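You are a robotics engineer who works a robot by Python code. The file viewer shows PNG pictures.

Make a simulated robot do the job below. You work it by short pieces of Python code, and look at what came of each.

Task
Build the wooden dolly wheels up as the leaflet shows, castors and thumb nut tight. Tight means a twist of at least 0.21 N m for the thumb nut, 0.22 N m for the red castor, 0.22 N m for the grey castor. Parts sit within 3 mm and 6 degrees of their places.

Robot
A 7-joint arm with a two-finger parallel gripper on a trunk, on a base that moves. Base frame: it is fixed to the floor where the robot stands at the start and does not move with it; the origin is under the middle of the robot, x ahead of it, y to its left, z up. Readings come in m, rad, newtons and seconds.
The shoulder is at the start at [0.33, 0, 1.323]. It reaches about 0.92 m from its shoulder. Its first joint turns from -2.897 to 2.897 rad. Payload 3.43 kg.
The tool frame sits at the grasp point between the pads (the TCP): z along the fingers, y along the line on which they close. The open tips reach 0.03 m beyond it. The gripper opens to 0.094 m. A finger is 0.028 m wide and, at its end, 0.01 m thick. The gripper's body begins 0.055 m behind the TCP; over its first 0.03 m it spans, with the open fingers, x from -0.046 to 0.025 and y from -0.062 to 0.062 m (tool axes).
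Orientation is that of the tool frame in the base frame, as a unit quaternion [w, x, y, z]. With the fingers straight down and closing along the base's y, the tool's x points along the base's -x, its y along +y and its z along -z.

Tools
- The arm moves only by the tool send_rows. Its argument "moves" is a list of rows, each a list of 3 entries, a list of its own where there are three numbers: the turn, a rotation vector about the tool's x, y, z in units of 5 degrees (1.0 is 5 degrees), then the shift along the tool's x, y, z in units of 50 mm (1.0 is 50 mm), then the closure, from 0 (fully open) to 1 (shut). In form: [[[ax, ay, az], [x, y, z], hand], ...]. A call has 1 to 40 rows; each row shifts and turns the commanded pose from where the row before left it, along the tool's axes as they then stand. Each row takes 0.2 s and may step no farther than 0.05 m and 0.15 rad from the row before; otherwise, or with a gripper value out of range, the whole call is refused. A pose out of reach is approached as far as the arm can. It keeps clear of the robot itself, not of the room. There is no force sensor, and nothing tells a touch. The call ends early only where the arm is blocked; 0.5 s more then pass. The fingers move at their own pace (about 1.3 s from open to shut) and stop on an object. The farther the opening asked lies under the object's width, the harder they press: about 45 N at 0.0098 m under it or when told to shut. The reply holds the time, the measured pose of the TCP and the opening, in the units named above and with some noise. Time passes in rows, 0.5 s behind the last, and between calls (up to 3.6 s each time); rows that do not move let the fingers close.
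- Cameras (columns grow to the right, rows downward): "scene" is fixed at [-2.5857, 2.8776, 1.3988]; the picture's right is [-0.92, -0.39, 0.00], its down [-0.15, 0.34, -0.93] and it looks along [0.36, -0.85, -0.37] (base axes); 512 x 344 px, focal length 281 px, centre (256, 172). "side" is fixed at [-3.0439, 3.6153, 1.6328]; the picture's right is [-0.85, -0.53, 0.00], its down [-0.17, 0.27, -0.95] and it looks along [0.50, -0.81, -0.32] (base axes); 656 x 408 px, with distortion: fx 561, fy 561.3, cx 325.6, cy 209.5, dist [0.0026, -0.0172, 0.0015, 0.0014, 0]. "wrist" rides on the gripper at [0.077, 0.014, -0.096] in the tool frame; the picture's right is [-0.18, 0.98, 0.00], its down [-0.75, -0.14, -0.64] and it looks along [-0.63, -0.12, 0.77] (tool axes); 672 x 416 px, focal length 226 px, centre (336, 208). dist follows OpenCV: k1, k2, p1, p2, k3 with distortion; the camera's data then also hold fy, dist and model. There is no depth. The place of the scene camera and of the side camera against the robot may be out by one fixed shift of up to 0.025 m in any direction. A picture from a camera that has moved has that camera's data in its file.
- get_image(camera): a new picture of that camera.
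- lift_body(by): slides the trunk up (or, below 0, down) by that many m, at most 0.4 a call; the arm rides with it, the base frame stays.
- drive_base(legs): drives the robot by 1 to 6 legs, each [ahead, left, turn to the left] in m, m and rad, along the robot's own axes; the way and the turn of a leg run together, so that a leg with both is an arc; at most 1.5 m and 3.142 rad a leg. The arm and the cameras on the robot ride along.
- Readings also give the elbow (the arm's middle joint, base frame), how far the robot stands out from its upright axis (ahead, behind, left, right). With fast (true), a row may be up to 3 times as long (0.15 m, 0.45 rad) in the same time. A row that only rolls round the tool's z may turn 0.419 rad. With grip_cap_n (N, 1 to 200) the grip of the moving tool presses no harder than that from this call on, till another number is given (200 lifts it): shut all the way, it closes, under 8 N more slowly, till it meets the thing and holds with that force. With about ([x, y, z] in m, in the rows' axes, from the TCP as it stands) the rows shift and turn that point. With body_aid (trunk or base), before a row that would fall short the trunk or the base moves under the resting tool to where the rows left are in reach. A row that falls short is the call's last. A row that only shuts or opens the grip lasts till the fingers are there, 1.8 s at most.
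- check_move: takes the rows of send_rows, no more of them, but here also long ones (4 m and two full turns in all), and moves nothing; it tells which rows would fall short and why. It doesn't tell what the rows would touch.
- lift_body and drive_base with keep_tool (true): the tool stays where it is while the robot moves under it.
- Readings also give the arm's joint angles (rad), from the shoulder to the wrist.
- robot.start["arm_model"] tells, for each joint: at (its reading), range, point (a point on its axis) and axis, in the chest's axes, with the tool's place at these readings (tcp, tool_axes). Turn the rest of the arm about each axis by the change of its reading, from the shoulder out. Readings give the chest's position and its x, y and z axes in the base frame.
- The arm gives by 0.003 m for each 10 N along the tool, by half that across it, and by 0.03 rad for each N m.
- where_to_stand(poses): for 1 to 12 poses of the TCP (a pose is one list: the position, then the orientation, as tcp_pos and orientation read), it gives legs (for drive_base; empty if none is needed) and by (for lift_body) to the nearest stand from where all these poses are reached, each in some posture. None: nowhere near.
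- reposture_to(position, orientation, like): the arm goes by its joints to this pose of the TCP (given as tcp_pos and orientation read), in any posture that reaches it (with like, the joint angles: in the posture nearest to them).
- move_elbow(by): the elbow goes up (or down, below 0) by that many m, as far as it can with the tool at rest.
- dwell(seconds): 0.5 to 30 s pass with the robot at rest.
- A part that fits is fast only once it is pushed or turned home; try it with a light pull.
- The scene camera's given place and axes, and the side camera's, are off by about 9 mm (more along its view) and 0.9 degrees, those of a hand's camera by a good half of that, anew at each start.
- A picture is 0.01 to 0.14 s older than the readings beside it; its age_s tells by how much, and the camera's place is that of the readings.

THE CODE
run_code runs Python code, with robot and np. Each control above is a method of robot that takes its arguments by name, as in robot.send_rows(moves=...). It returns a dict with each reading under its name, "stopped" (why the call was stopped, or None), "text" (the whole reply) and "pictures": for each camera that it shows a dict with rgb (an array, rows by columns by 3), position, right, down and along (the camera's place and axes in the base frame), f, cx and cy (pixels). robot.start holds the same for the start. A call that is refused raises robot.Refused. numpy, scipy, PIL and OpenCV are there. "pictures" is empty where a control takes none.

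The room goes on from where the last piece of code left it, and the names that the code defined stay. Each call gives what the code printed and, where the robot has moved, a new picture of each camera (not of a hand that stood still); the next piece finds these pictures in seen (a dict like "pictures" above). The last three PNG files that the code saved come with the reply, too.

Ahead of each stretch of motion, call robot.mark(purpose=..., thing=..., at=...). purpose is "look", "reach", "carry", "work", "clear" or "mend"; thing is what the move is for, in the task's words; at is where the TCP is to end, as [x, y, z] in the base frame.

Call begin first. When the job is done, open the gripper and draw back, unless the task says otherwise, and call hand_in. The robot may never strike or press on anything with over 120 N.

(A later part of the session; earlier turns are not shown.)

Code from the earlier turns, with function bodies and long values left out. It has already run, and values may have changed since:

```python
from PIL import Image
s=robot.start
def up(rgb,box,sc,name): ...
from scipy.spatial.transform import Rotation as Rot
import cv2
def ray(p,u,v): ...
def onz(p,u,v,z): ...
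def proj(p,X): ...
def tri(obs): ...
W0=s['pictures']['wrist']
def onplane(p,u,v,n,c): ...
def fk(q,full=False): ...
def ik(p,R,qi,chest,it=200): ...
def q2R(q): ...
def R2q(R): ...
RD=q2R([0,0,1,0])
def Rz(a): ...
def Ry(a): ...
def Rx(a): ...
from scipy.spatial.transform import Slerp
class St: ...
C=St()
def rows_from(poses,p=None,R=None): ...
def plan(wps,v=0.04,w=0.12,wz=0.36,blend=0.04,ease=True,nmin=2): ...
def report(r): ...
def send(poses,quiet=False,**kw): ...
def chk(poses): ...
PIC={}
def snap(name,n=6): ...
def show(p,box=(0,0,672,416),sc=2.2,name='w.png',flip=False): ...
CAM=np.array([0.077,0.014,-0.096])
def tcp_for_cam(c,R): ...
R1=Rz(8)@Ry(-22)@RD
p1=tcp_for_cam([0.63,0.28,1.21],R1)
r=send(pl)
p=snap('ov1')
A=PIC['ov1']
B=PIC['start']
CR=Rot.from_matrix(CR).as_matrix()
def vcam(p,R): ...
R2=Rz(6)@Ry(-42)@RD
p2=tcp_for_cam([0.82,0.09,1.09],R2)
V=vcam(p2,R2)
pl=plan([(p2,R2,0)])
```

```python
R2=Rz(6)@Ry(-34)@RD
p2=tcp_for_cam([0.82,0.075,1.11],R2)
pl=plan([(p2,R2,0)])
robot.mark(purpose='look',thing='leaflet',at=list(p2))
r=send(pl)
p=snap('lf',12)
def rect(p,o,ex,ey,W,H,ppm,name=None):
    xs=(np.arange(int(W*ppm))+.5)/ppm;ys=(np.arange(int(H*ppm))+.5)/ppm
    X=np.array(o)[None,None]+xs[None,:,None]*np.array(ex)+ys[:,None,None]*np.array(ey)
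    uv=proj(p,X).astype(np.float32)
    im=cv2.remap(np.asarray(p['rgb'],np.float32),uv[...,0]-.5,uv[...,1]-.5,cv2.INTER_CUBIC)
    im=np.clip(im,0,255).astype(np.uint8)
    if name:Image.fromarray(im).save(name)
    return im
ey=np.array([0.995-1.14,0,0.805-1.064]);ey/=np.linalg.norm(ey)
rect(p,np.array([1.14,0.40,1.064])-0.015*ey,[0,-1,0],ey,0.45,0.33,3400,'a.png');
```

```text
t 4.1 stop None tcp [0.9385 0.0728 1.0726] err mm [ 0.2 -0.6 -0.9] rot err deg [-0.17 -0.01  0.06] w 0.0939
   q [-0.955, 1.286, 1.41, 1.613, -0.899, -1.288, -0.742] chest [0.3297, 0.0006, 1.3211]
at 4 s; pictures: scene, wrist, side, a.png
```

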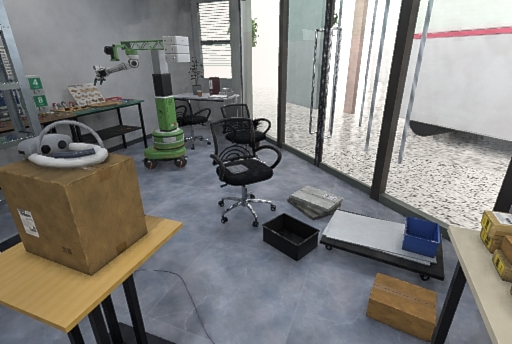

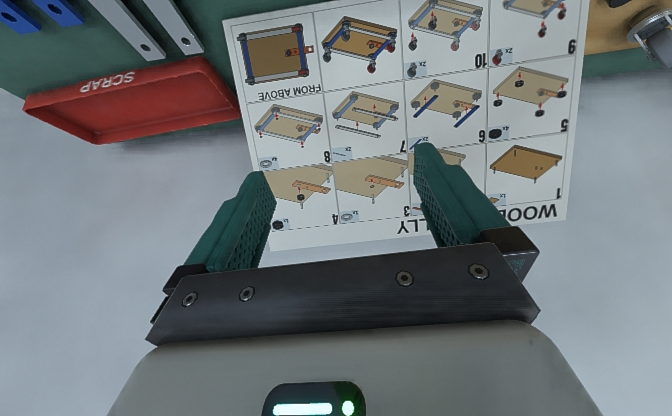

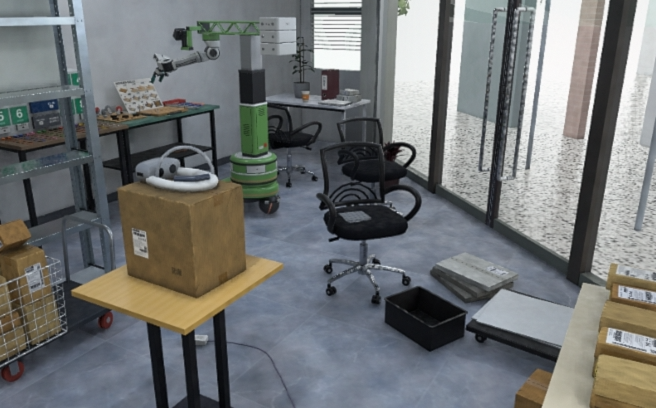

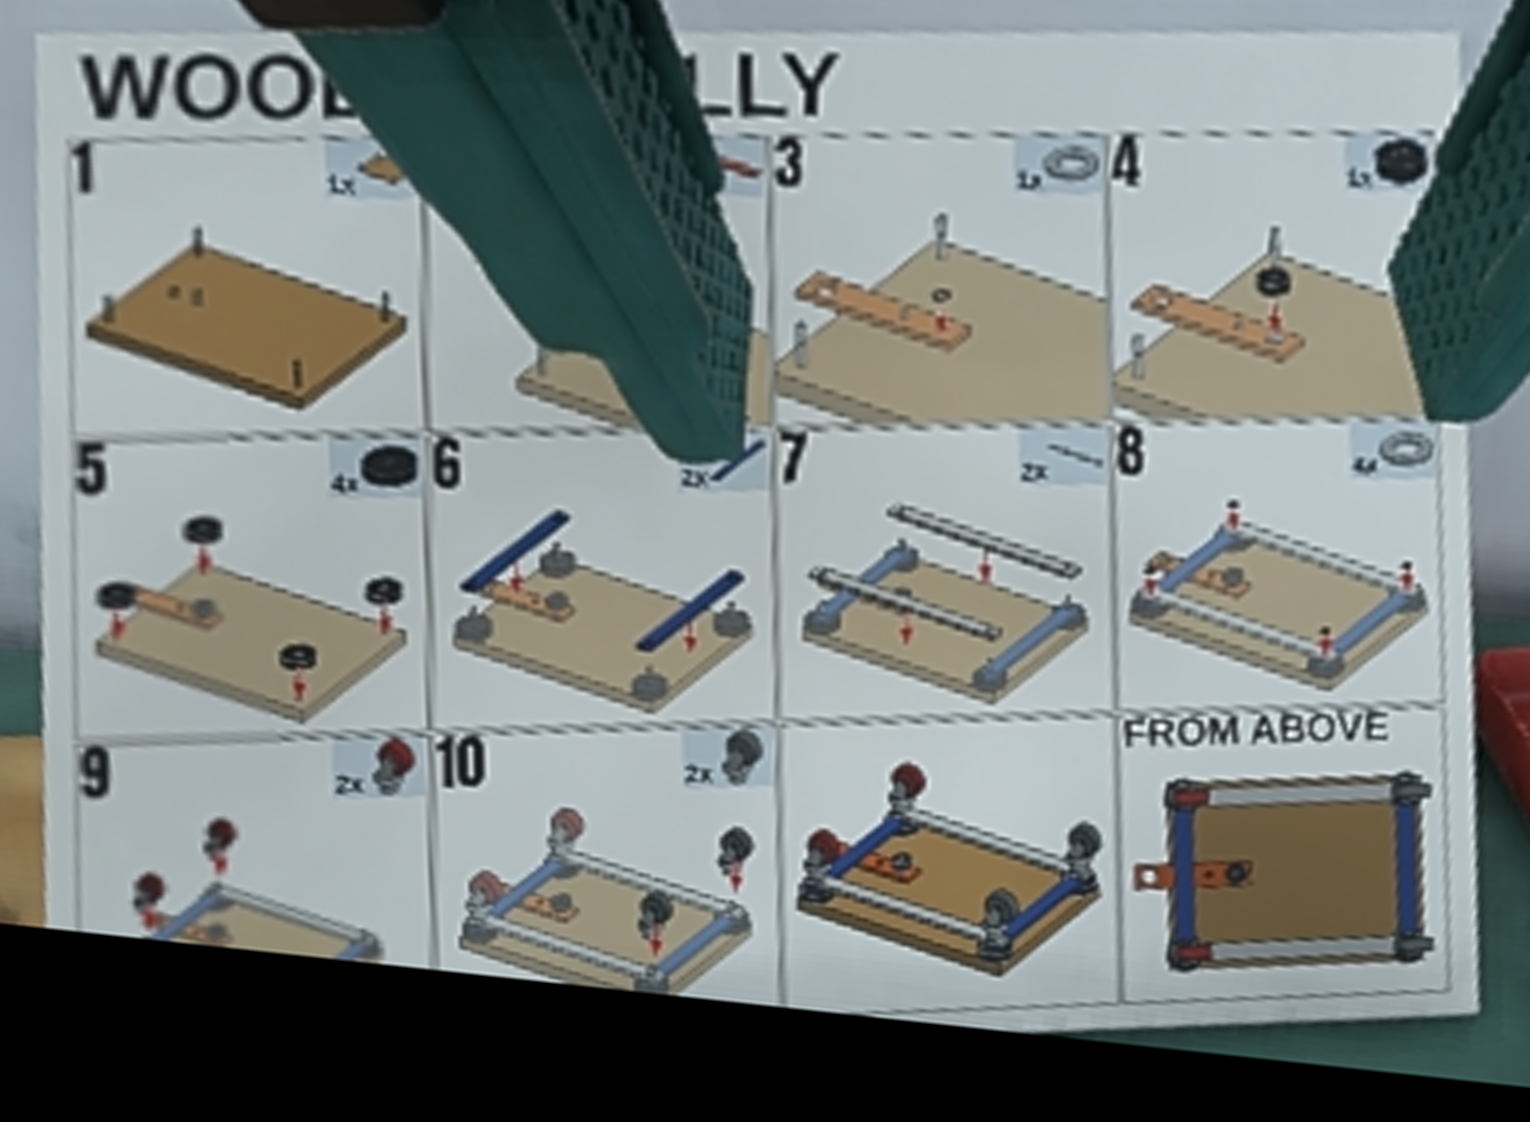

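```python
L=PIC['lf']
def topview(p,x0,x1,y0,y1,z,ppm,name=None,grid=0.05):
    # picture up = +x, left = +y
    im=rect(p,[x1,y1,z],[0,-1,0],[-1,0,0],y1-y0,x1-x0,ppm).copy()
    if grid:
        for x in np.arange(np.ceil(x0/grid)*grid,x1,grid):
            v=int((x1-x)*ppm);cv2.line(im,(0,v),(14,v),(255,255,0),1);cv2.putText(im,'%.3f'%x,(16,v+4),0,.45,(255,255,0),1)
        for y in np.arange(np.ceil(y0/grid)*grid,y1,grid):
            u=int((y1-y)*ppm);cv2.line(im,(u,0),(u,14),(255,255,0),1);cv2.putText(im,'%.3f'%y,(u-18,28),0,.45,(255,255,0),1)
    if name:Image.fromarray(im).save(name)
    return im
topview(A,0.65,1.2,-0.35,0.8,0.815,1300,'a.png')
topview(B,0.62,1.1,-0.35,0.8,0.815,1300,'b.png')
show(L,(560,0,672,90),10,'c.png',True)
```

```text
at 4 s; pictures: a.png, b.png, c.png
```

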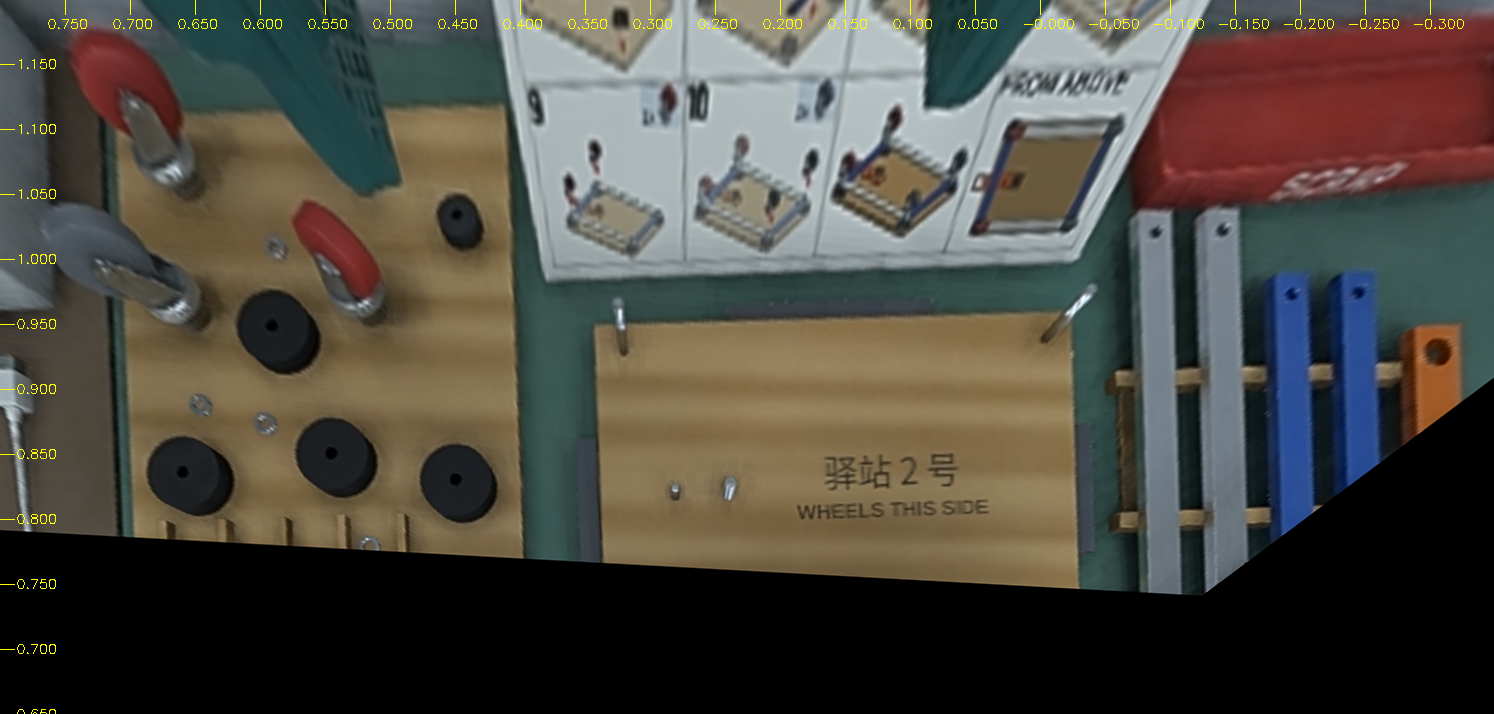

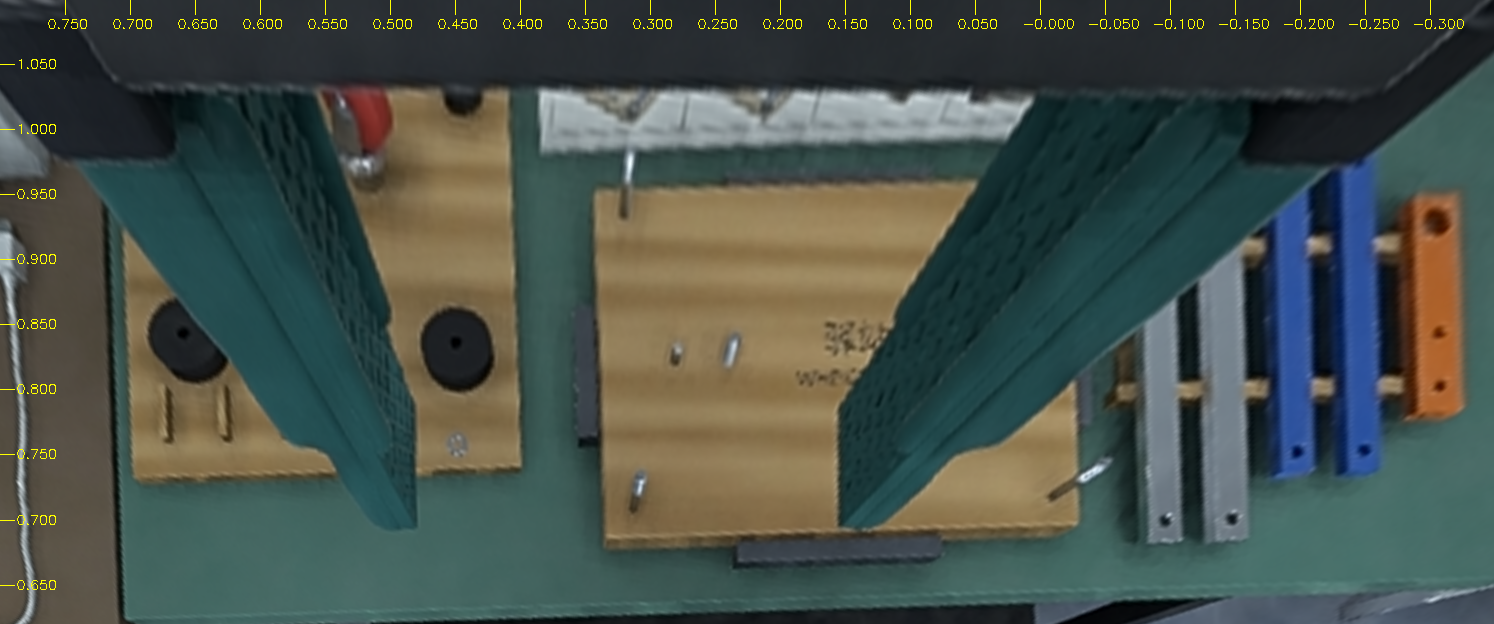

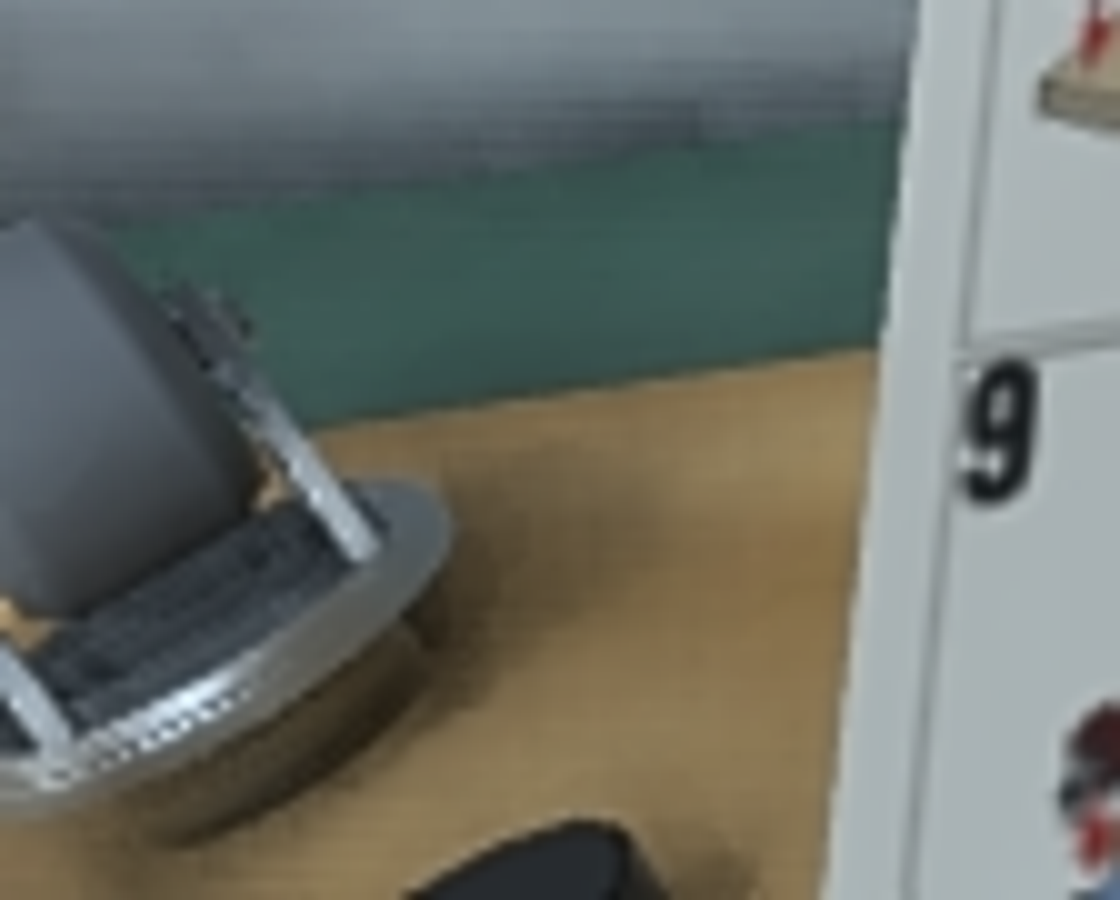

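```python
ch=[0.55,0.27,1.323]
for p_ in [[0.86,-0.278,0.855],[1.055,0.655,0.86],[0.705,0.312,0.95],[0.705,0.312,0.86],[0.715,0,0.95]]:
    qq,e=ik(p_,RD,[-1.2,1.1,1.5,1.5,-1,-1.5,0],ch);print(p_,qq,round(e,4))
robot.mark(purpose='reach',thing='tow bar (stand at the bench, in reach of all parts)',at=list(C.p))
r=robot.drive_base(legs=[[0.22,0.27,0.0]],keep_tool=True)
report(r);print(r['text'])
p=snap('lf2',12)
print(p['position']-L['position'],p['along']-L['along'],p['right']-L['right'])
```

```text
[0.86, -0.278, 0.855] [ 0.7197  1.0154  0.959   0.569  -0.7858 -1.3882 -1.1847] 0.0
[1.055, 0.655, 0.86] [-0.9866  1.1225  1.3111  0.4833 -1.1344 -1.2909  0.5005] 0.0
[0.705, 0.312, 0.95] [-1.8754  0.9656  2.0894  2.5594 -0.8301 -1.8245 -0.7503] 0.0
[0.705, 0.312, 0.86] [-1.9451  0.9521  2.3225  2.3652 -0.6378 -1.5947 -0.6589] 0.0
[0.715, 0, 0.95] [-0.2901  0.7017  1.575   2.1612 -0.7929 -2.0071 -1.6916] 0.0
t 11.7 stop None tcp [0.9389 0.0752 1.0735] err mm [0.6 1.8 0. ] rot err deg [-0.17 -0.01  0.06] w 0.0939
   q [-0.445, 1.187, 1.45, 2.196, -0.689, -1.95, -1.574] chest [0.551, 0.272, 1.3211]
clock: 11.7
tcp_pos: [0.9389, 0.0752, 1.0735]
orientation: [0.292, -0.051, 0.955, 0.014]
grip_width: 0.0939
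joint angles: [-0.445, 1.187, 1.45, 2.196, -0.689, -1.95, -1.574]
elbow: [0.8787, 0.384, 1.1872]
trunk travel left (down, up): [-0.516, 0.094]
robot x, y, heading: [0.2211, 0.2696, 0.002]
stands out: [0.752, 0.45, 0.32, 0.32]
chest position: [0.551, 0.272, 1.3211]
chest axes: [[1.0, -0.0002, -0.0003], [0.0002, 1.0, -0.0001], [0.0003, 0.0001, 1.0]]
[-0.0003 -0.0006  0.0004] [-0.0002  0.001  -0.0007] [-0.0006  0.      0.0008]
at 12 s; pictures: scene, wrist, side
```

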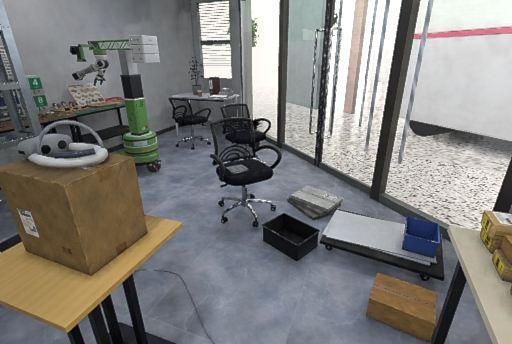

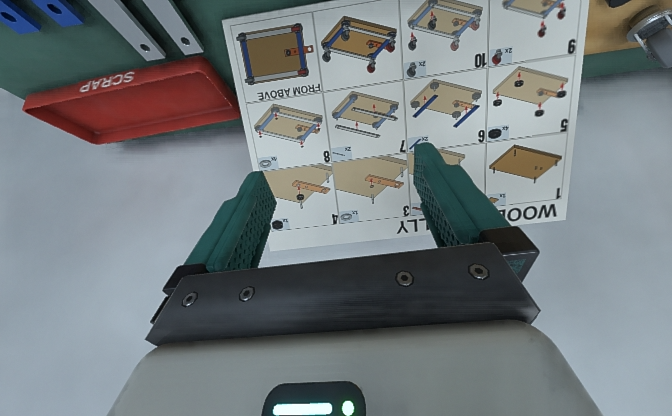

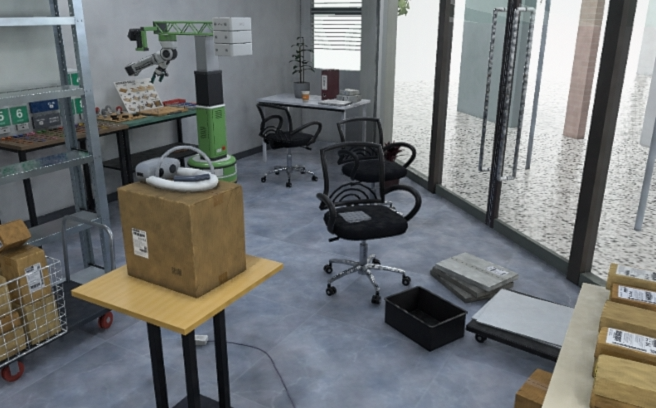

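```python
import time
t0=time.time()
xs=[robot.get_image(camera='wrist') for i in range(20)]
print(time.time()-t0, xs[0].keys(), xs[0]['text'])
P=np.array([x['pictures']['wrist']['position'] for x in xs]);print(P.std(0),P.mean(0))
Al=np.array([x['pictures']['wrist']['along'] for x in xs]);print(Al.std(0))
print(np.array([x['pictures']['wrist']['rgb'] for x in xs],float).std(0).mean())
g=lambda p:cv2.cvtColor(np.asarray(p['rgb'],np.float32),cv2.COLOR_RGB2GRAY)
for box in [(240,10,400,140),(440,10,570,130),(30,0,200,140)]:
    a=g(L)[box[1]:box[3],box[0]:box[2]];b=g(PIC['lf2'])[box[1]:box[3],box[0]:box[2]]
    M=np.eye(2,3,dtype=np.float32);cc,M=cv2.findTransformECC(a,b,M,cv2.MOTION_TRANSLATION)
    u,v=(box[0]+box[2])/2,(box[1]+box[3])/2
    X=onplane(L,u,v,[-0.87,0,0.49],-0.87*0.995+0.49*0.805) if box[0]>100 else onz(L,u,v,0.82)
    print(M[:,2],proj(PIC['lf2'],X)-[u,v])
```

```text
10.481476306915283 dict_keys(['stopped', 'text', 'taken', 'pictures']) taken
[0. 0. 0.] [0.8187 0.0766 1.1105]
[0. 0. 0.]
6.084851651733432
[-0.4569 -0.1926] [0.2383 0.1389]
[-0.338  -0.1712] [-0.2149  0.1511]
[-0.433  -0.1808] [0.335  0.1582]
at 12 s; pictures: none, as the robot has not moved
```

```python
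print(seen['wrist']['position'],seen['wrist']['along'],seen['wrist']['right'])
print(PIC['lf2']['position'],PIC['lf2']['along'],PIC['lf2']['right'])
for i in range(3):
    r=robot.dwell(seconds=0.5)
    x=robot.get_image(camera='wrist')['pictures']['wrist']
    print(r['clock'],r['tcp_pos'],r['orientation'],r['joint angles'],r['robot x, y, heading'],r['chest position']);print('    ',x['position'],x['along'],x['right'])
```

```text
[0.8187 0.0766 1.1105] [ 0.9587 -0.0178 -0.2838] [0.0481 0.9939 0.0997]
[0.8187 0.0766 1.1105] [ 0.9587 -0.0178 -0.2838] [0.0481 0.9939 0.0997]
12.2 [0.9388, 0.075, 1.0737] [0.292, -0.051, 0.955, 0.014] [-0.445, 1.187, 1.45, 2.197, -0.689, -1.951, -1.574] [0.221, 0.2696, 0.002] [0.5509, 0.2718, 1.3211]
     [0.8186 0.0765 1.1106] [ 0.9587 -0.0182 -0.2836] [0.0484 0.9938 0.0997]
12.7 [0.9388, 0.075, 1.0737] [0.292, -0.051, 0.955, 0.014] [-0.445, 1.189, 1.45, 2.197, -0.689, -1.951, -1.574] [0.221, 0.2695, 0.002] [0.5509, 0.2718, 1.3211]
     [0.8186 0.0765 1.1106] [ 0.9588 -0.0181 -0.2835] [0.0484 0.9938 0.0998]
13.2 [0.9388, 0.075, 1.0737] [0.292, -0.051, 0.955, 0.014] [-0.445, 1.187, 1.45, 2.197, -0.689, -1.951, -1.574] [0.221, 0.2695, 0.002] [0.5509, 0.2718, 1.3211]
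     [0.8186 0.0765 1.1106] [ 0.9587 -0.0181 -0.2836] [0.0484 0.9938 0.0997]
at 13 s; pictures: scene, wrist, side
```

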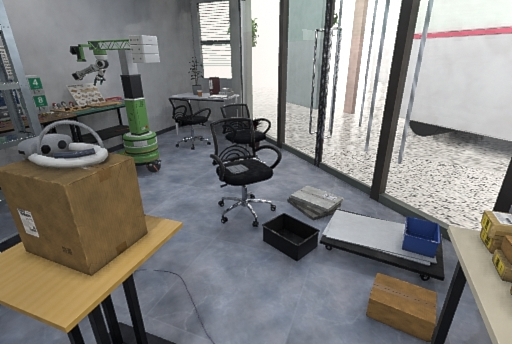

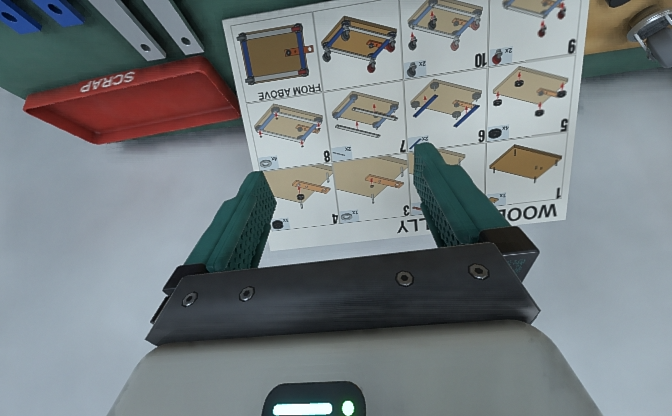

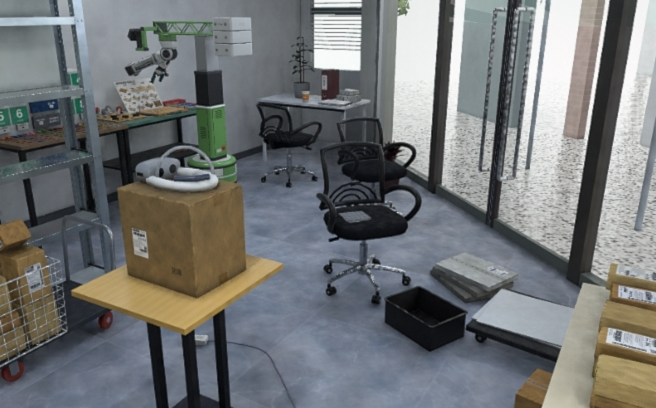

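```python
def snap(name,n=4):
    pp=[robot.get_image(camera='wrist')['pictures']['wrist'] for i in range(n)]
    p=dict(pp[-1]);p['rgb']=np.mean([np.asarray(x['rgb'],np.float32) for x in pp],0)
    p['cp']=C.p.copy();p['cR']=C.R.copy();r=C.last
    p['tcp']=np.array(r['tcp_pos']);p['R']=q2R(r['orientation']);p['w']=r['grip_width'];p['q']=r['joint angles'];p['chest']=r['chest position']
    PIC[name]=p;return p
def grip_for(w): return float(np.clip(1-w/0.094,0,1))
R3=Rz(0)@RD
p3=np.array([0.80,-0.14,1.02])
pl=plan([(p3,R3,0)]);chk(pl)
robot.mark(purpose='reach',thing='tow bar',at=[0.86,-0.275,0.855])
r=send(pl)
print(r['text'])
p=snap('rack1',6);show(p)
```

```text
every row is in reach
t 15.2 stop None tcp [ 0.7978 -0.1393  1.0198] err mm [-2.2  0.7 -0.2] rot err deg [-0.23  0.    0.34] w 0.0939
   q [0.159, 1.216, 1.461, 1.641, -1.22, -1.695, -1.761] chest [0.5498, 0.2692, 1.3209]
clock: 15.2
tcp_pos: [0.7978, -0.1393, 1.0198]
orientation: [0.0, -0.003, 1.0, -0.002]
grip_width: 0.0939
joint angles: [0.159, 1.216, 1.461, 1.641, -1.22, -1.695, -1.761]
elbow: [0.8882, 0.1791, 1.1977]
joints allow a turn about the tool's z of: [4.712, -1.396]
trunk travel left (down, up): [-0.516, 0.094]
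robot x, y, heading: [0.221, 0.2696, 0.002]
stands out: [0.743, 0.45, 0.32, 0.472]
chest position: [0.5498, 0.2692, 1.3209]
chest axes: [[1.0, -0.0002, -0.0002], [0.0002, 1.0, 0.0], [0.0002, 0.0, 1.0]]
at 15 s; pictures: scene, wrist, side, w.png
```

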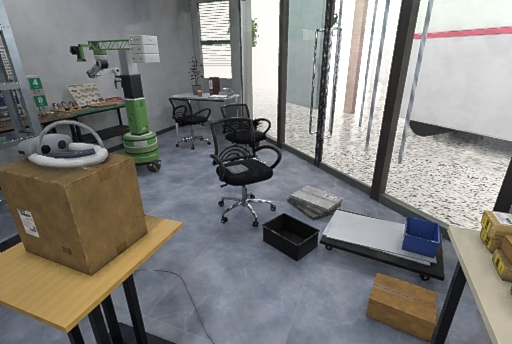

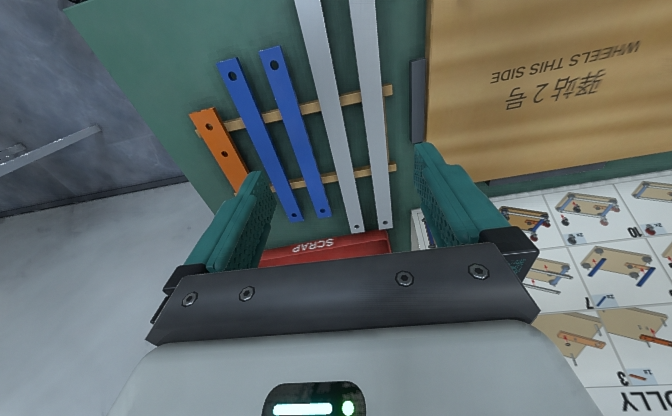

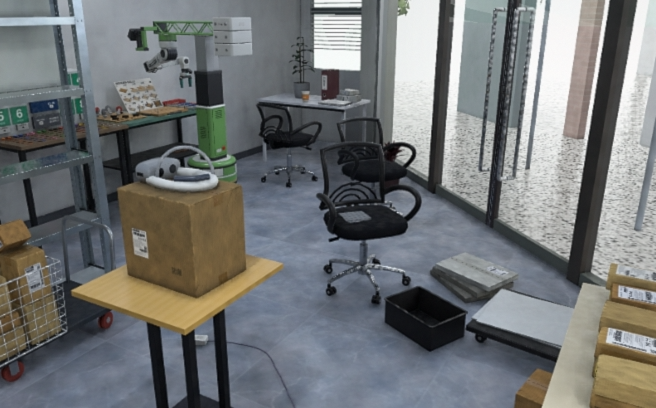

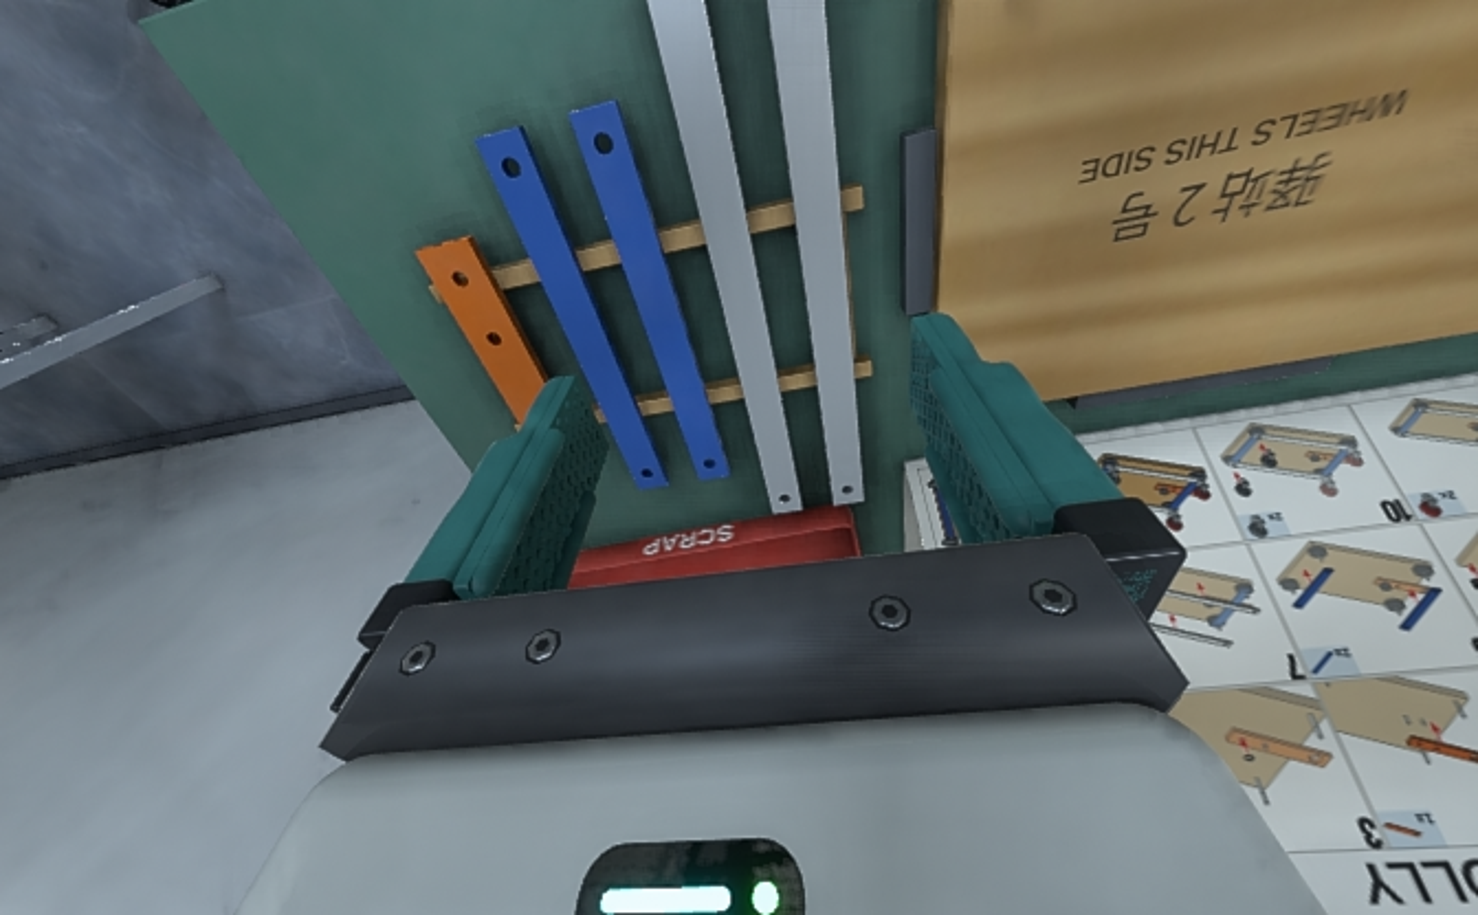

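```python
def camM(p): return Rot.from_matrix(np.array([p['right'],p['down'],p['along']]).T).as_matrix()
PIC['start'].update(tcp=np.array(s['tcp_pos']),R=RD,q=s['joint angles'],chest=s['chest position'])
PIC['ov1'].update(tcp=np.array([0.7394,0.2804,1.1508]),R=q2R([0.189,-0.069,0.979,0.011]),q=[-1.597,1.389,1.333,1.859,-1.326,-1.489,-0.351],chest=[0.3309,0.0005,1.3231])
PIC['lf'].update(tcp=np.array([0.9385,0.0728,1.0726]),R=q2R([0.292,-0.051,0.955,0.014]),q=[-0.955,1.286,1.41,1.613,-0.899,-1.288,-0.742],chest=[0.3297,0.0006,1.3211])
PIC['lf2'].update(tcp=np.array([0.9389,0.0752,1.0735]),R=q2R([0.292,-0.051,0.955,0.014]),q=[-0.445,1.187,1.45,2.196,-0.689,-1.95,-1.574],chest=[0.551,0.272,1.3211])
for k,p in PIC.items():
    M=camM(p);Rt=M@CR.T;t=p['position']-Rt@CAM
    f_,Rf=fk(np.array(p['q']));f_=f_+p['chest']
    print(k,'cam-tcp - cmd',(t-p['cp'])*1000,'read - cmd',(p['tcp']-p['cp'])*1000,'fk-cmd',(f_-p['cp'])*1000)
    rv=lambda R:np.degrees(Rot.from_matrix(R@p['cR'].T).as_rotvec())
    print('     rot',rv(Rt),rv(p['R']),rv(Rf))
```

```text
start cam-tcp - cmd [-0.6  1.2  0.9] read - cmd [0. 0. 0.] fk-cmd [ 0.6678 -0.3289  1.1821]
     rot [ 0.  0. -0.] [0. 0. 0.] [ 0.0447 -0.0008 -0.0296]
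ov1 cam-tcp - cmd [-0.8751  0.5211  1.2621] read - cmd [ 1.141  -0.6772  0.9649] fk-cmd [ 0.9873 -0.3199  2.6628]
     rot [-0.1087  0.072  -0.0342] [-0.281   0.1268  0.0124] [-0.0594  0.0964 -0.0081]
lf cam-tcp - cmd [-0.9715  2.0566  0.1992] read - cmd [ 0.162  -0.5607 -0.8702] fk-cmd [-1.303   0.4465 -0.8389]
     rot [-0.1624 -0.0457 -0.0193] [-0.1741 -0.0121  0.0604] [-0.1654  0.0604  0.0899]
lf2 cam-tcp - cmd [-1.2949  1.5737  0.5177] read - cmd [0.562  1.8393 0.0298] fk-cmd [ 0.7821  1.6103 -0.0536]
     rot [-0.1141 -0.007   0.0225] [-0.1741 -0.0121  0.0604] [-0.2647 -0.0207  0.0663]
rack1 cam-tcp - cmd [0.1497 0.2907 1.4169] read - cmd [-2.2  0.7 -0.2] fk-cmd [-0.8962 -0.3921 -0.1072]
     rot [-0.1046 -0.1421  0.0488] [-0.2292  0.      0.3438] [-0.1679 -0.0624  0.197 ]
at 15 s; pictures: none, as the robot has not moved
```

```python
from scipy.optimize import least_squares
from scipy import sparse
# gripper mask (open)
def make_mask(w=0.094):
    m=np.ones((416,672),np.uint8)
    cv2.fillPoly(m,[np.array([(105,416),(143,335),(160,280),(178,258),(215,205),(248,166),(265,166),(281,200),(264,262),(432,243),(417,205),(410,175),(411,139),(432,138),(447,160),(465,162),(514,222),(543,247),(543,320),(606,416)],np.int32)],0)
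    if w<0.09:
        cv2.fillPoly(m,[np.array([(178,258),(215,205),(248,150),(432,125),(514,222),(514,300),(178,300)],np.int32)],0)
    return m
def gray(p):
    if 'g' not in p: p['g']=cv2.cvtColor(np.asarray(p['rgb'],np.float32),cv2.COLOR_RGB2GRAY)
    return p['g']
HE=np.zeros(6)   # hand-eye correction: translation (tool axes), rotation vector (tool axes)
DV={}            # per view correction of the tool pose
def toolpose(k,dv=None):
    p=PIC[k];M=camM(p);Rt=M@CR.T;t=p['position']-Rt@CAM
    dv=DV.get(k,np.zeros(6)) if dv is None else dv
    return t+dv[:3],Rot.from_rotvec(dv[3:]).as_matrix()@Rt
def camof(t,Rt,he=None):
    he=HE if he is None else he
    M=Rt@Rot.from_rotvec(he[3:]).as_matrix()@CR
    return dict(position=t+Rt@(CAM+he[:3]),right=M[:,0],down=M[:,1],along=M[:,2],f=225.6,cx=336.,cy=208.)
def V(k):
    c=camof(*toolpose(k));c['rgb']=PIC[k]['rgb'];return c
def patch(k,X,ex,ey,half,n):
    a=(np.arange(n)-(n-1)/2)*(2*half/n)
    P=X+a[None,:,None]*ex+a[:,None,None]*ey
    c=V(k)
    if (X-c['position'])@c['along']<0.03:return None
    uv=(proj(c,P)-.5).astype(np.float32)
    if uv[...,0].min()<1 or uv[...,0].max()>670 or uv[...,1].min()<1 or uv[...,1].max()>414:return None
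    if 'mask' not in PIC[k]:PIC[k]['mask']=make_mask(PIC[k].get('w',0.094))
    if PIC[k]['mask'][uv[...,1].round().astype(int),uv[...,0].round().astype(int)].min()==0:return None
    return cv2.remap(gray(PIC[k]),uv[...,0],uv[...,1],cv2.INTER_CUBIC)
def resol(k,X,ex,ey):
    c=V(k);J=np.array([proj(c,X+1e-3*ex)-proj(c,X),proj(c,X+1e-3*ey)-proj(c,X)])
    return np.linalg.svd(J)[1][-1]
def match(kr,k,X,ex,ey,half,srch=0.006,step=0.0004,mincc=0.8):
    n=int(2*half/step)|1;half=n*step/2;m=int(srch/step)
    a=patch(kr,X,ex,ey,half,n);b=patch(k,X,ex,ey,half+m*step,n+2*m)
    if a is None or b is None:return None
    ra,rb=resol(kr,X,ex,ey),resol(k,X,ex,ey)
    if min(ra,rb)<0.25:return None
    sa,sb=0.55e-3/ra/step,0.55e-3/rb/step;st=max(sa,sb)*1.05
    a=cv2.GaussianBlur(a,(0,0),np.sqrt(st*st-sa*sa));b=cv2.GaussianBlur(b,(0,0),np.sqrt(st*st-sb*sb))
    r=cv2.matchTemplate(b,a,cv2.TM_CCOEFF_NORMED);j,i=np.unravel_index(r.argmax(),r.shape)
    if r[j,i]<mincc or not(0<i<2*m and 0<j<2*m):return None
    gx=(r[j,i+1]-r[j,i-1])/2;gy=(r[j+1,i]-r[j-1,i])/2
    H=np.array([[r[j,i+1]-2*r[j,i]+r[j,i-1],(r[j+1,i+1]-r[j+1,i-1]-r[j-1,i+1]+r[j-1,i-1])/4],[0,r[j+1,i]-2*r[j,i]+r[j-1,i]]]);H[1,0]=H[0,1]
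    ev=np.linalg.eigvalsh(-H)
    if ev[0]<0.12*ev[1]:return None
    d=-np.linalg.solve(H,[gx,gy])
    return proj(V(k),X+(i+d[0]-m)*step*ex+(j+d[1]-m)*step*ey),r[j,i]
FT={}  # name -> dict(X,ex,ey,half,ref,obs,until)
EX=np.array([1.,0,0]);EY=np.array([0,1.,0]);EZ=np.array([0,0,1.])
def addfeat(name,kr,uv,z=None,plane=None,half=0.011,ex=EX,ey=EY):
    X=onz(V(kr),uv[0],uv[1],z) if plane is None else onplane(V(kr),uv[0],uv[1],*plane)
    FT[name]=dict(X=X,ex=ex,ey=ey,half=half,ref=kr,obs={kr:np.array(uv,float)},dead=False)
def track(keys,names=None,srch=0.006,mincc=0.8):
    cnt={k:0 for k in keys}
    for n,f in FT.items():
        if f['dead'] or (names and n not in names):continue
        c=V(f['ref']);nn=np.cross(f['ex'],f['ey'])
        X=onplane(c,*f['obs'][f['ref']],nn,nn@f['X'])
        for k in keys:
            if k==f['ref']:continue
            m=match(f['ref'],k,X,f['ex'],f['ey'],f['half'],srch,mincc=mincc)
            if m is not None:f['obs'][k]=m[0];cnt[k]+=1
            else:f['obs'].pop(k,None)
    print(cnt)
SP,SR=0.0008,0.0012
def ba(verbose=True,keys=None):
    global HE
    names=[n for n,f in FT.items() if len(f['obs'])>=2]
    keys=[k for k in PIC if any(k in FT[n]['obs'] for n in names)]
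    x0=np.r_[HE,np.concatenate([DV.get(k,np.zeros(6)) for k in keys]),np.concatenate([FT[n]['X'] for n in names])]
    o=6+6*len(keys)
    idx={k:[i for i,n in enumerate(names) if k in FT[n]['obs']] for k in keys}
    uv={k:np.array([FT[names[i]]['obs'][k] for i in idx[k]]) for k in keys}
    base={k:toolpose(k,np.zeros(6)) for k in keys}
    def res(x,split=False):
        X=x[o:].reshape(-1,3);out=[x[:3]/0.004,x[3:6]/0.008];rr={}
        for j,k in enumerate(keys):
            dv=x[6+6*j:12+6*j];t,Rt=base[k]
            c=camof(t+dv[:3],Rot.from_rotvec(dv[3:]).as_matrix()@Rt,x[:6])
            e=proj(c,X[idx[k]])-uv[k];rr[k]=e
            e=e/0.2;e=e/np.sqrt(np.sqrt(1+(e**2).sum(1,keepdims=True)/3))
            out+=[dv[:3]/SP,dv[3:]/SR,e.ravel()]
        return rr if split else np.concatenate(out)
    nr=len(res(x0));S=sparse.lil_matrix((nr,len(x0)),dtype=int);S[:6,:6]=1;r0=6
    for j,k in enumerate(keys):
        S[r0:r0+6,6+6*j:12+6*j]=1;r0+=6
        for i in idx[k]:
            S[r0:r0+2,:6]=1;S[r0:r0+2,6+6*j:12+6*j]=1;S[r0:r0+2,o+3*i:o+3*i+3]=1;r0+=2
    from scipy.optimize._numdiff import approx_derivative,group_columns
    S=S.tocsr();grp=group_columns(S);x=x0.copy()
    for it in range(12):
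        r=res(x);J=approx_derivative(res,x,method='2-point',abs_step=1e-7,sparsity=(S,grp)).tocsr()
        H=(J.T@J).toarray();H[np.arange(o,len(x)),np.arange(o,len(x))]+=1/0.02**2
        dx=-np.linalg.solve(H,J.T@r);x+=dx
        if np.abs(dx).max()<2e-6:break
    cov=np.linalg.inv(H);HE=x[:6].copy()
    for j,k in enumerate(keys):DV[k]=x[6+6*j:12+6*j].copy()
    for i,n in enumerate(names):FT[n]['X']=x[o+3*i:o+3*i+3].copy()
    rr=res(x,True)
    print('HE',HE[:3]*1000,np.degrees(HE[3:]),'sd',np.sqrt(np.diag(cov))[:3]*1000,np.degrees(np.sqrt(np.diag(cov))[3:6]))
    if verbose:
      for k in (keys if verbose is True else keys[-verbose:]):
        t,Rt=toolpose(k);p=PIC[k]
        print('%-8s n %3d med %.2f'%(k,len(rr[k]),np.median(np.linalg.norm(rr[k],axis=1))),'dv',np.round(DV[k][:3]*1000,1),np.round(np.degrees(DV[k][3:]),2),'true-cmd',np.round((t-p['cp'])*1000,1),np.round(np.degrees(Rot.from_matrix(Rt@p['cR'].T).as_rotvec()),2))
# leaflet features
ln=np.array([-0.87,0,0.49]);lc=ln@np.array([0.995,0.2,0.805]);ley=np.array([0.49,0,0.87])
m=make_mask();m[:,:232]=0;m[:,575:]=0;m[225:]=0
cs=cv2.goodFeaturesToTrack(gray(PIC['lf2']),70,0.03,14,mask=cv2.erode(m,np.ones((21,21),np.uint8)),blockSize=7)[:,0]
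for i,c in enumerate(cs):addfeat('lf%d'%i,'lf2',c+.5,plane=(ln,lc),half=0.012,ex=EY,ey=ley)
m=np.zeros((416,672),np.uint8);m[35:112,488:645]=1
cs=cv2.goodFeaturesToTrack(gray(PIC['rack1']),14,0.03,16,mask=m,blockSize=7)[:,0]
for i,c in enumerate(cs):addfeat('tx%d'%i,'rack1',c+.5,z=0.822,half=0.012)
for n,uv in dict(b1f=(709,463),b2f=(646,472),g1f=(847,489),g2f=(784,498),b1n=(604,143),b2n=(511,167),t1=(460,278),t2=(493,338)).items():
    addfeat(n,'rack1',np.array(uv)/2.2,z=0.826,half=0.009)
for n,uv in dict(bu1=(939,100),bu2=(1054,120),bu3=(1215,89),bu4=(1050,227)).items():
    addfeat(n,'ov1',np.array(uv)/2.2,z=0.823,half=0.009)
track(list(PIC),srch=0.008);ba();track(list(PIC),srch=0.003);ba()
for n,f in FT.items():
    if not n.startswith('lf'):print(n,f['X'],list(f['obs']))
```

```text
{'start': 1, 'ov1': 56, 'lf': 63, 'lf2': 2, 'rack1': 19}
HE [1.0527 0.248  1.9813] [0.6786 0.2156 0.1839] sd [1.4455 1.9677 1.4736] [0.1188 0.2172 0.107 ]
start    n   1 med 0.03 dv [-0.1 -0.2 -0.1] [-0.01  0.01 -0.  ] true-cmd [-0.7  1.   0.8] [-0.01  0.01 -0.  ]
ov1      n  57 med 0.03 dv [-0.2  0.5  0. ] [0.   0.01 0.01] true-cmd [-1.1  1.   1.3] [-0.1   0.08 -0.03]
lf       n  63 med 0.03 dv [-0.2 -0.8  0.1] [ 0.03  0.01 -0.01] true-cmd [-1.1  1.2  0.3] [-0.14 -0.03 -0.02]
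lf2      n  68 med 0.03 dv [ 0.4  0.  -0.1] [-0.   -0.01 -0.03] true-cmd [-0.9  1.6  0.4] [-0.12 -0.02 -0.01]
rack1    n  35 med 0.02 dv [0.  0.5 0.1] [-0.01 -0.01  0.04] true-cmd [0.2 0.8 1.5] [-0.12 -0.15  0.09]
{'start': 1, 'ov1': 57, 'lf': 65, 'lf2': 0, 'rack1': 21}
HE [ 0.7673 -0.0089  1.8829] [0.66   0.2618 0.1603] sd [1.442  1.9735 1.4708] [0.1172 0.2157 0.1058]
start    n   1 med 0.04 dv [-0.1 -0.2 -0.1] [-0.01  0.01 -0.01] true-cmd [-0.7  1.   0.8] [-0.01  0.01 -0.01]
ov1      n  58 med 0.03 dv [-0.2  0.4  0.2] [-0.01  0.    0.  ] true-cmd [-1.1  0.9  1.4] [-0.12  0.08 -0.03]
lf       n  65 med 0.03 dv [-0.1 -0.8  0.1] [0.03 0.02 0.  ] true-cmd [-1.1  1.2  0.3] [-0.14 -0.03 -0.02]
lf2      n  66 med 0.02 dv [ 0.4  0.  -0.2] [-0.01 -0.01 -0.03] true-cmd [-0.8  1.6  0.4] [-0.12 -0.02 -0.01]
rack1    n  36 med 0.02 dv [0.  0.6 0. ] [-0.   -0.01  0.03] true-cmd [0.2 0.9 1.5] [-0.11 -0.15  0.08]
tx0 [0.8084 0.0518 0.8178] ['rack1', 'ov1']
tx1 [0.8047 0.0852 0.8176] ['rack1', 'ov1']
tx2 [0.8246 0.1224 0.8178] ['rack1', 'ov1']
tx3 [0.8394 0.0958 0.8179] ['rack1', 'ov1']
tx4 [0.8054 0.0687 0.8181] ['rack1', 'ov1']
tx5 [0.8281 0.0657 0.818 ] ['rack1', 'ov1']
tx6 [0.8065 0.106  0.8177] ['rack1', 'ov1']
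tx7 [0.8037 0.1218 0.8178] ['rack1', 'ov1']
tx8 [0.8006 0.135  0.8176] ['rack1', 'ov1']
tx9 [0.8413 0.1184 0.8179] ['rack1', 'ov1']
tx10 [0.8409 0.1525 0.8178] ['rack1', 'ov1']
tx11 [0.8247 0.1004 0.8179] ['rack1', 'ov1']
tx12 [0.823  0.1523 0.8178] ['rack1', 'ov1']
tx13 [0.8036 0.1612 0.8177] ['rack1', 'ov1']
b1f [ 0.9644 -0.1947  0.826 ] ['rack1']
b2f [ 0.9646 -0.2454  0.826 ] ['rack1']
g1f [ 1.0143 -0.094   0.8176] ['rack1', 'lf']
g2f [ 1.0115 -0.1461  0.8225] ['rack1']
b1n [ 0.749  -0.1998  0.826 ] ['rack1']
b2n [ 0.7503 -0.2506  0.826 ] ['rack1']
t1 [ 0.798  -0.3072  0.826 ] ['rack1']
t2 [ 0.837  -0.3071  0.826 ] ['rack1']
bu1 [0.8261 0.4401 0.8187] ['ov1', 'start']
bu2 [0.8461 0.5389 0.823 ] ['ov1']
bu3 [0.8322 0.6506 0.823 ] ['ov1']
bu4 [0.9417 0.5857 0.823 ] ['ov1']
at 15 s; pictures: none, as the robot has not moved
```

```python
p4=np.array([0.835,-0.305,0.925])
pl=plan([(p4,RD,0.0)]);chk(pl)
r=send(pl,body_aid='trunk')
p=snap('tow1',6);show(p)
track(['tow1','rack1','lf','lf2','ov1','start'],srch=0.006);ba()
for n in 'b1f b2f g1f g2f b1n b2n t1 t2'.split():print(n,FT[n]['X'],list(FT[n]['obs']))
```

```text
every row is in reach
t 17.1 stop None tcp [ 0.8349 -0.3054  0.925 ] err mm [-0.1 -0.4 -0. ] rot err deg [-0.11  0.11  0.23] w 0.0939
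   q [0.705, 1.201, 1.328, 0.654, -1.155, -1.419, -1.349] chest [0.5501, 0.271, 1.3215]
{'tow1': 6, 'rack1': 20, 'lf': 63, 'lf2': 2, 'ov1': 58, 'start': 1}
HE [ 1.1416 -0.3842  0.8954] [0.6044 0.3393 0.2234] sd [1.3609 1.927  1.3709] [0.0997 0.208  0.0951]
start    n   1 med 0.03 dv [-0.1 -0.2 -0.1] [-0.01  0.01 -0.  ] true-cmd [-0.7  1.   0.8] [-0.01  0.01 -0.  ]
ov1      n  59 med 0.03 dv [0.  0.2 0.3] [-0.02 -0.01  0.01] true-cmd [-0.9  0.8  1.5] [-0.13  0.06 -0.03]
lf       n  63 med 0.03 dv [-0.2 -0.8  0. ] [ 0.03  0.02 -0.  ] true-cmd [-1.2  1.3  0.2] [-0.13 -0.03 -0.02]
lf2      n  68 med 0.02 dv [ 0.3  0.2 -0.2] [-0.01 -0.01 -0.04] true-cmd [-1.   1.7  0.3] [-0.12 -0.01 -0.01]
rack1    n  39 med 0.02 dv [-0.4  1.1 -0.3] [-0.    0.01  0.07] true-cmd [-0.3  1.4  1.2] [-0.11 -0.13  0.12]
tow1     n   6 med 1.59 dv [ 0.4 -0.5  0.3] [ 0.01 -0.01 -0.04] true-cmd [1.2 0.3 1.5] [-0.05 -0.08  0.16]
b1f [ 0.9644 -0.1947  0.826 ] ['rack1']
b2f [ 0.9666 -0.248   0.8215] ['rack1', 'tow1']
g1f [ 1.0126 -0.0937  0.8181] ['rack1', 'lf', 'lf2', 'ov1']
g2f [ 1.0117 -0.1459  0.8209] ['rack1', 'lf', 'lf2']
b1n [ 0.749  -0.1998  0.826 ] ['rack1']
b2n [ 0.7503 -0.2506  0.826 ] ['rack1']
t1 [ 0.798  -0.3108  0.82  ] ['rack1', 'tow1']
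t2 [ 0.8379 -0.3108  0.8202] ['rack1', 'tow1']
at 17 s; pictures: scene, wrist, side, w.png
```

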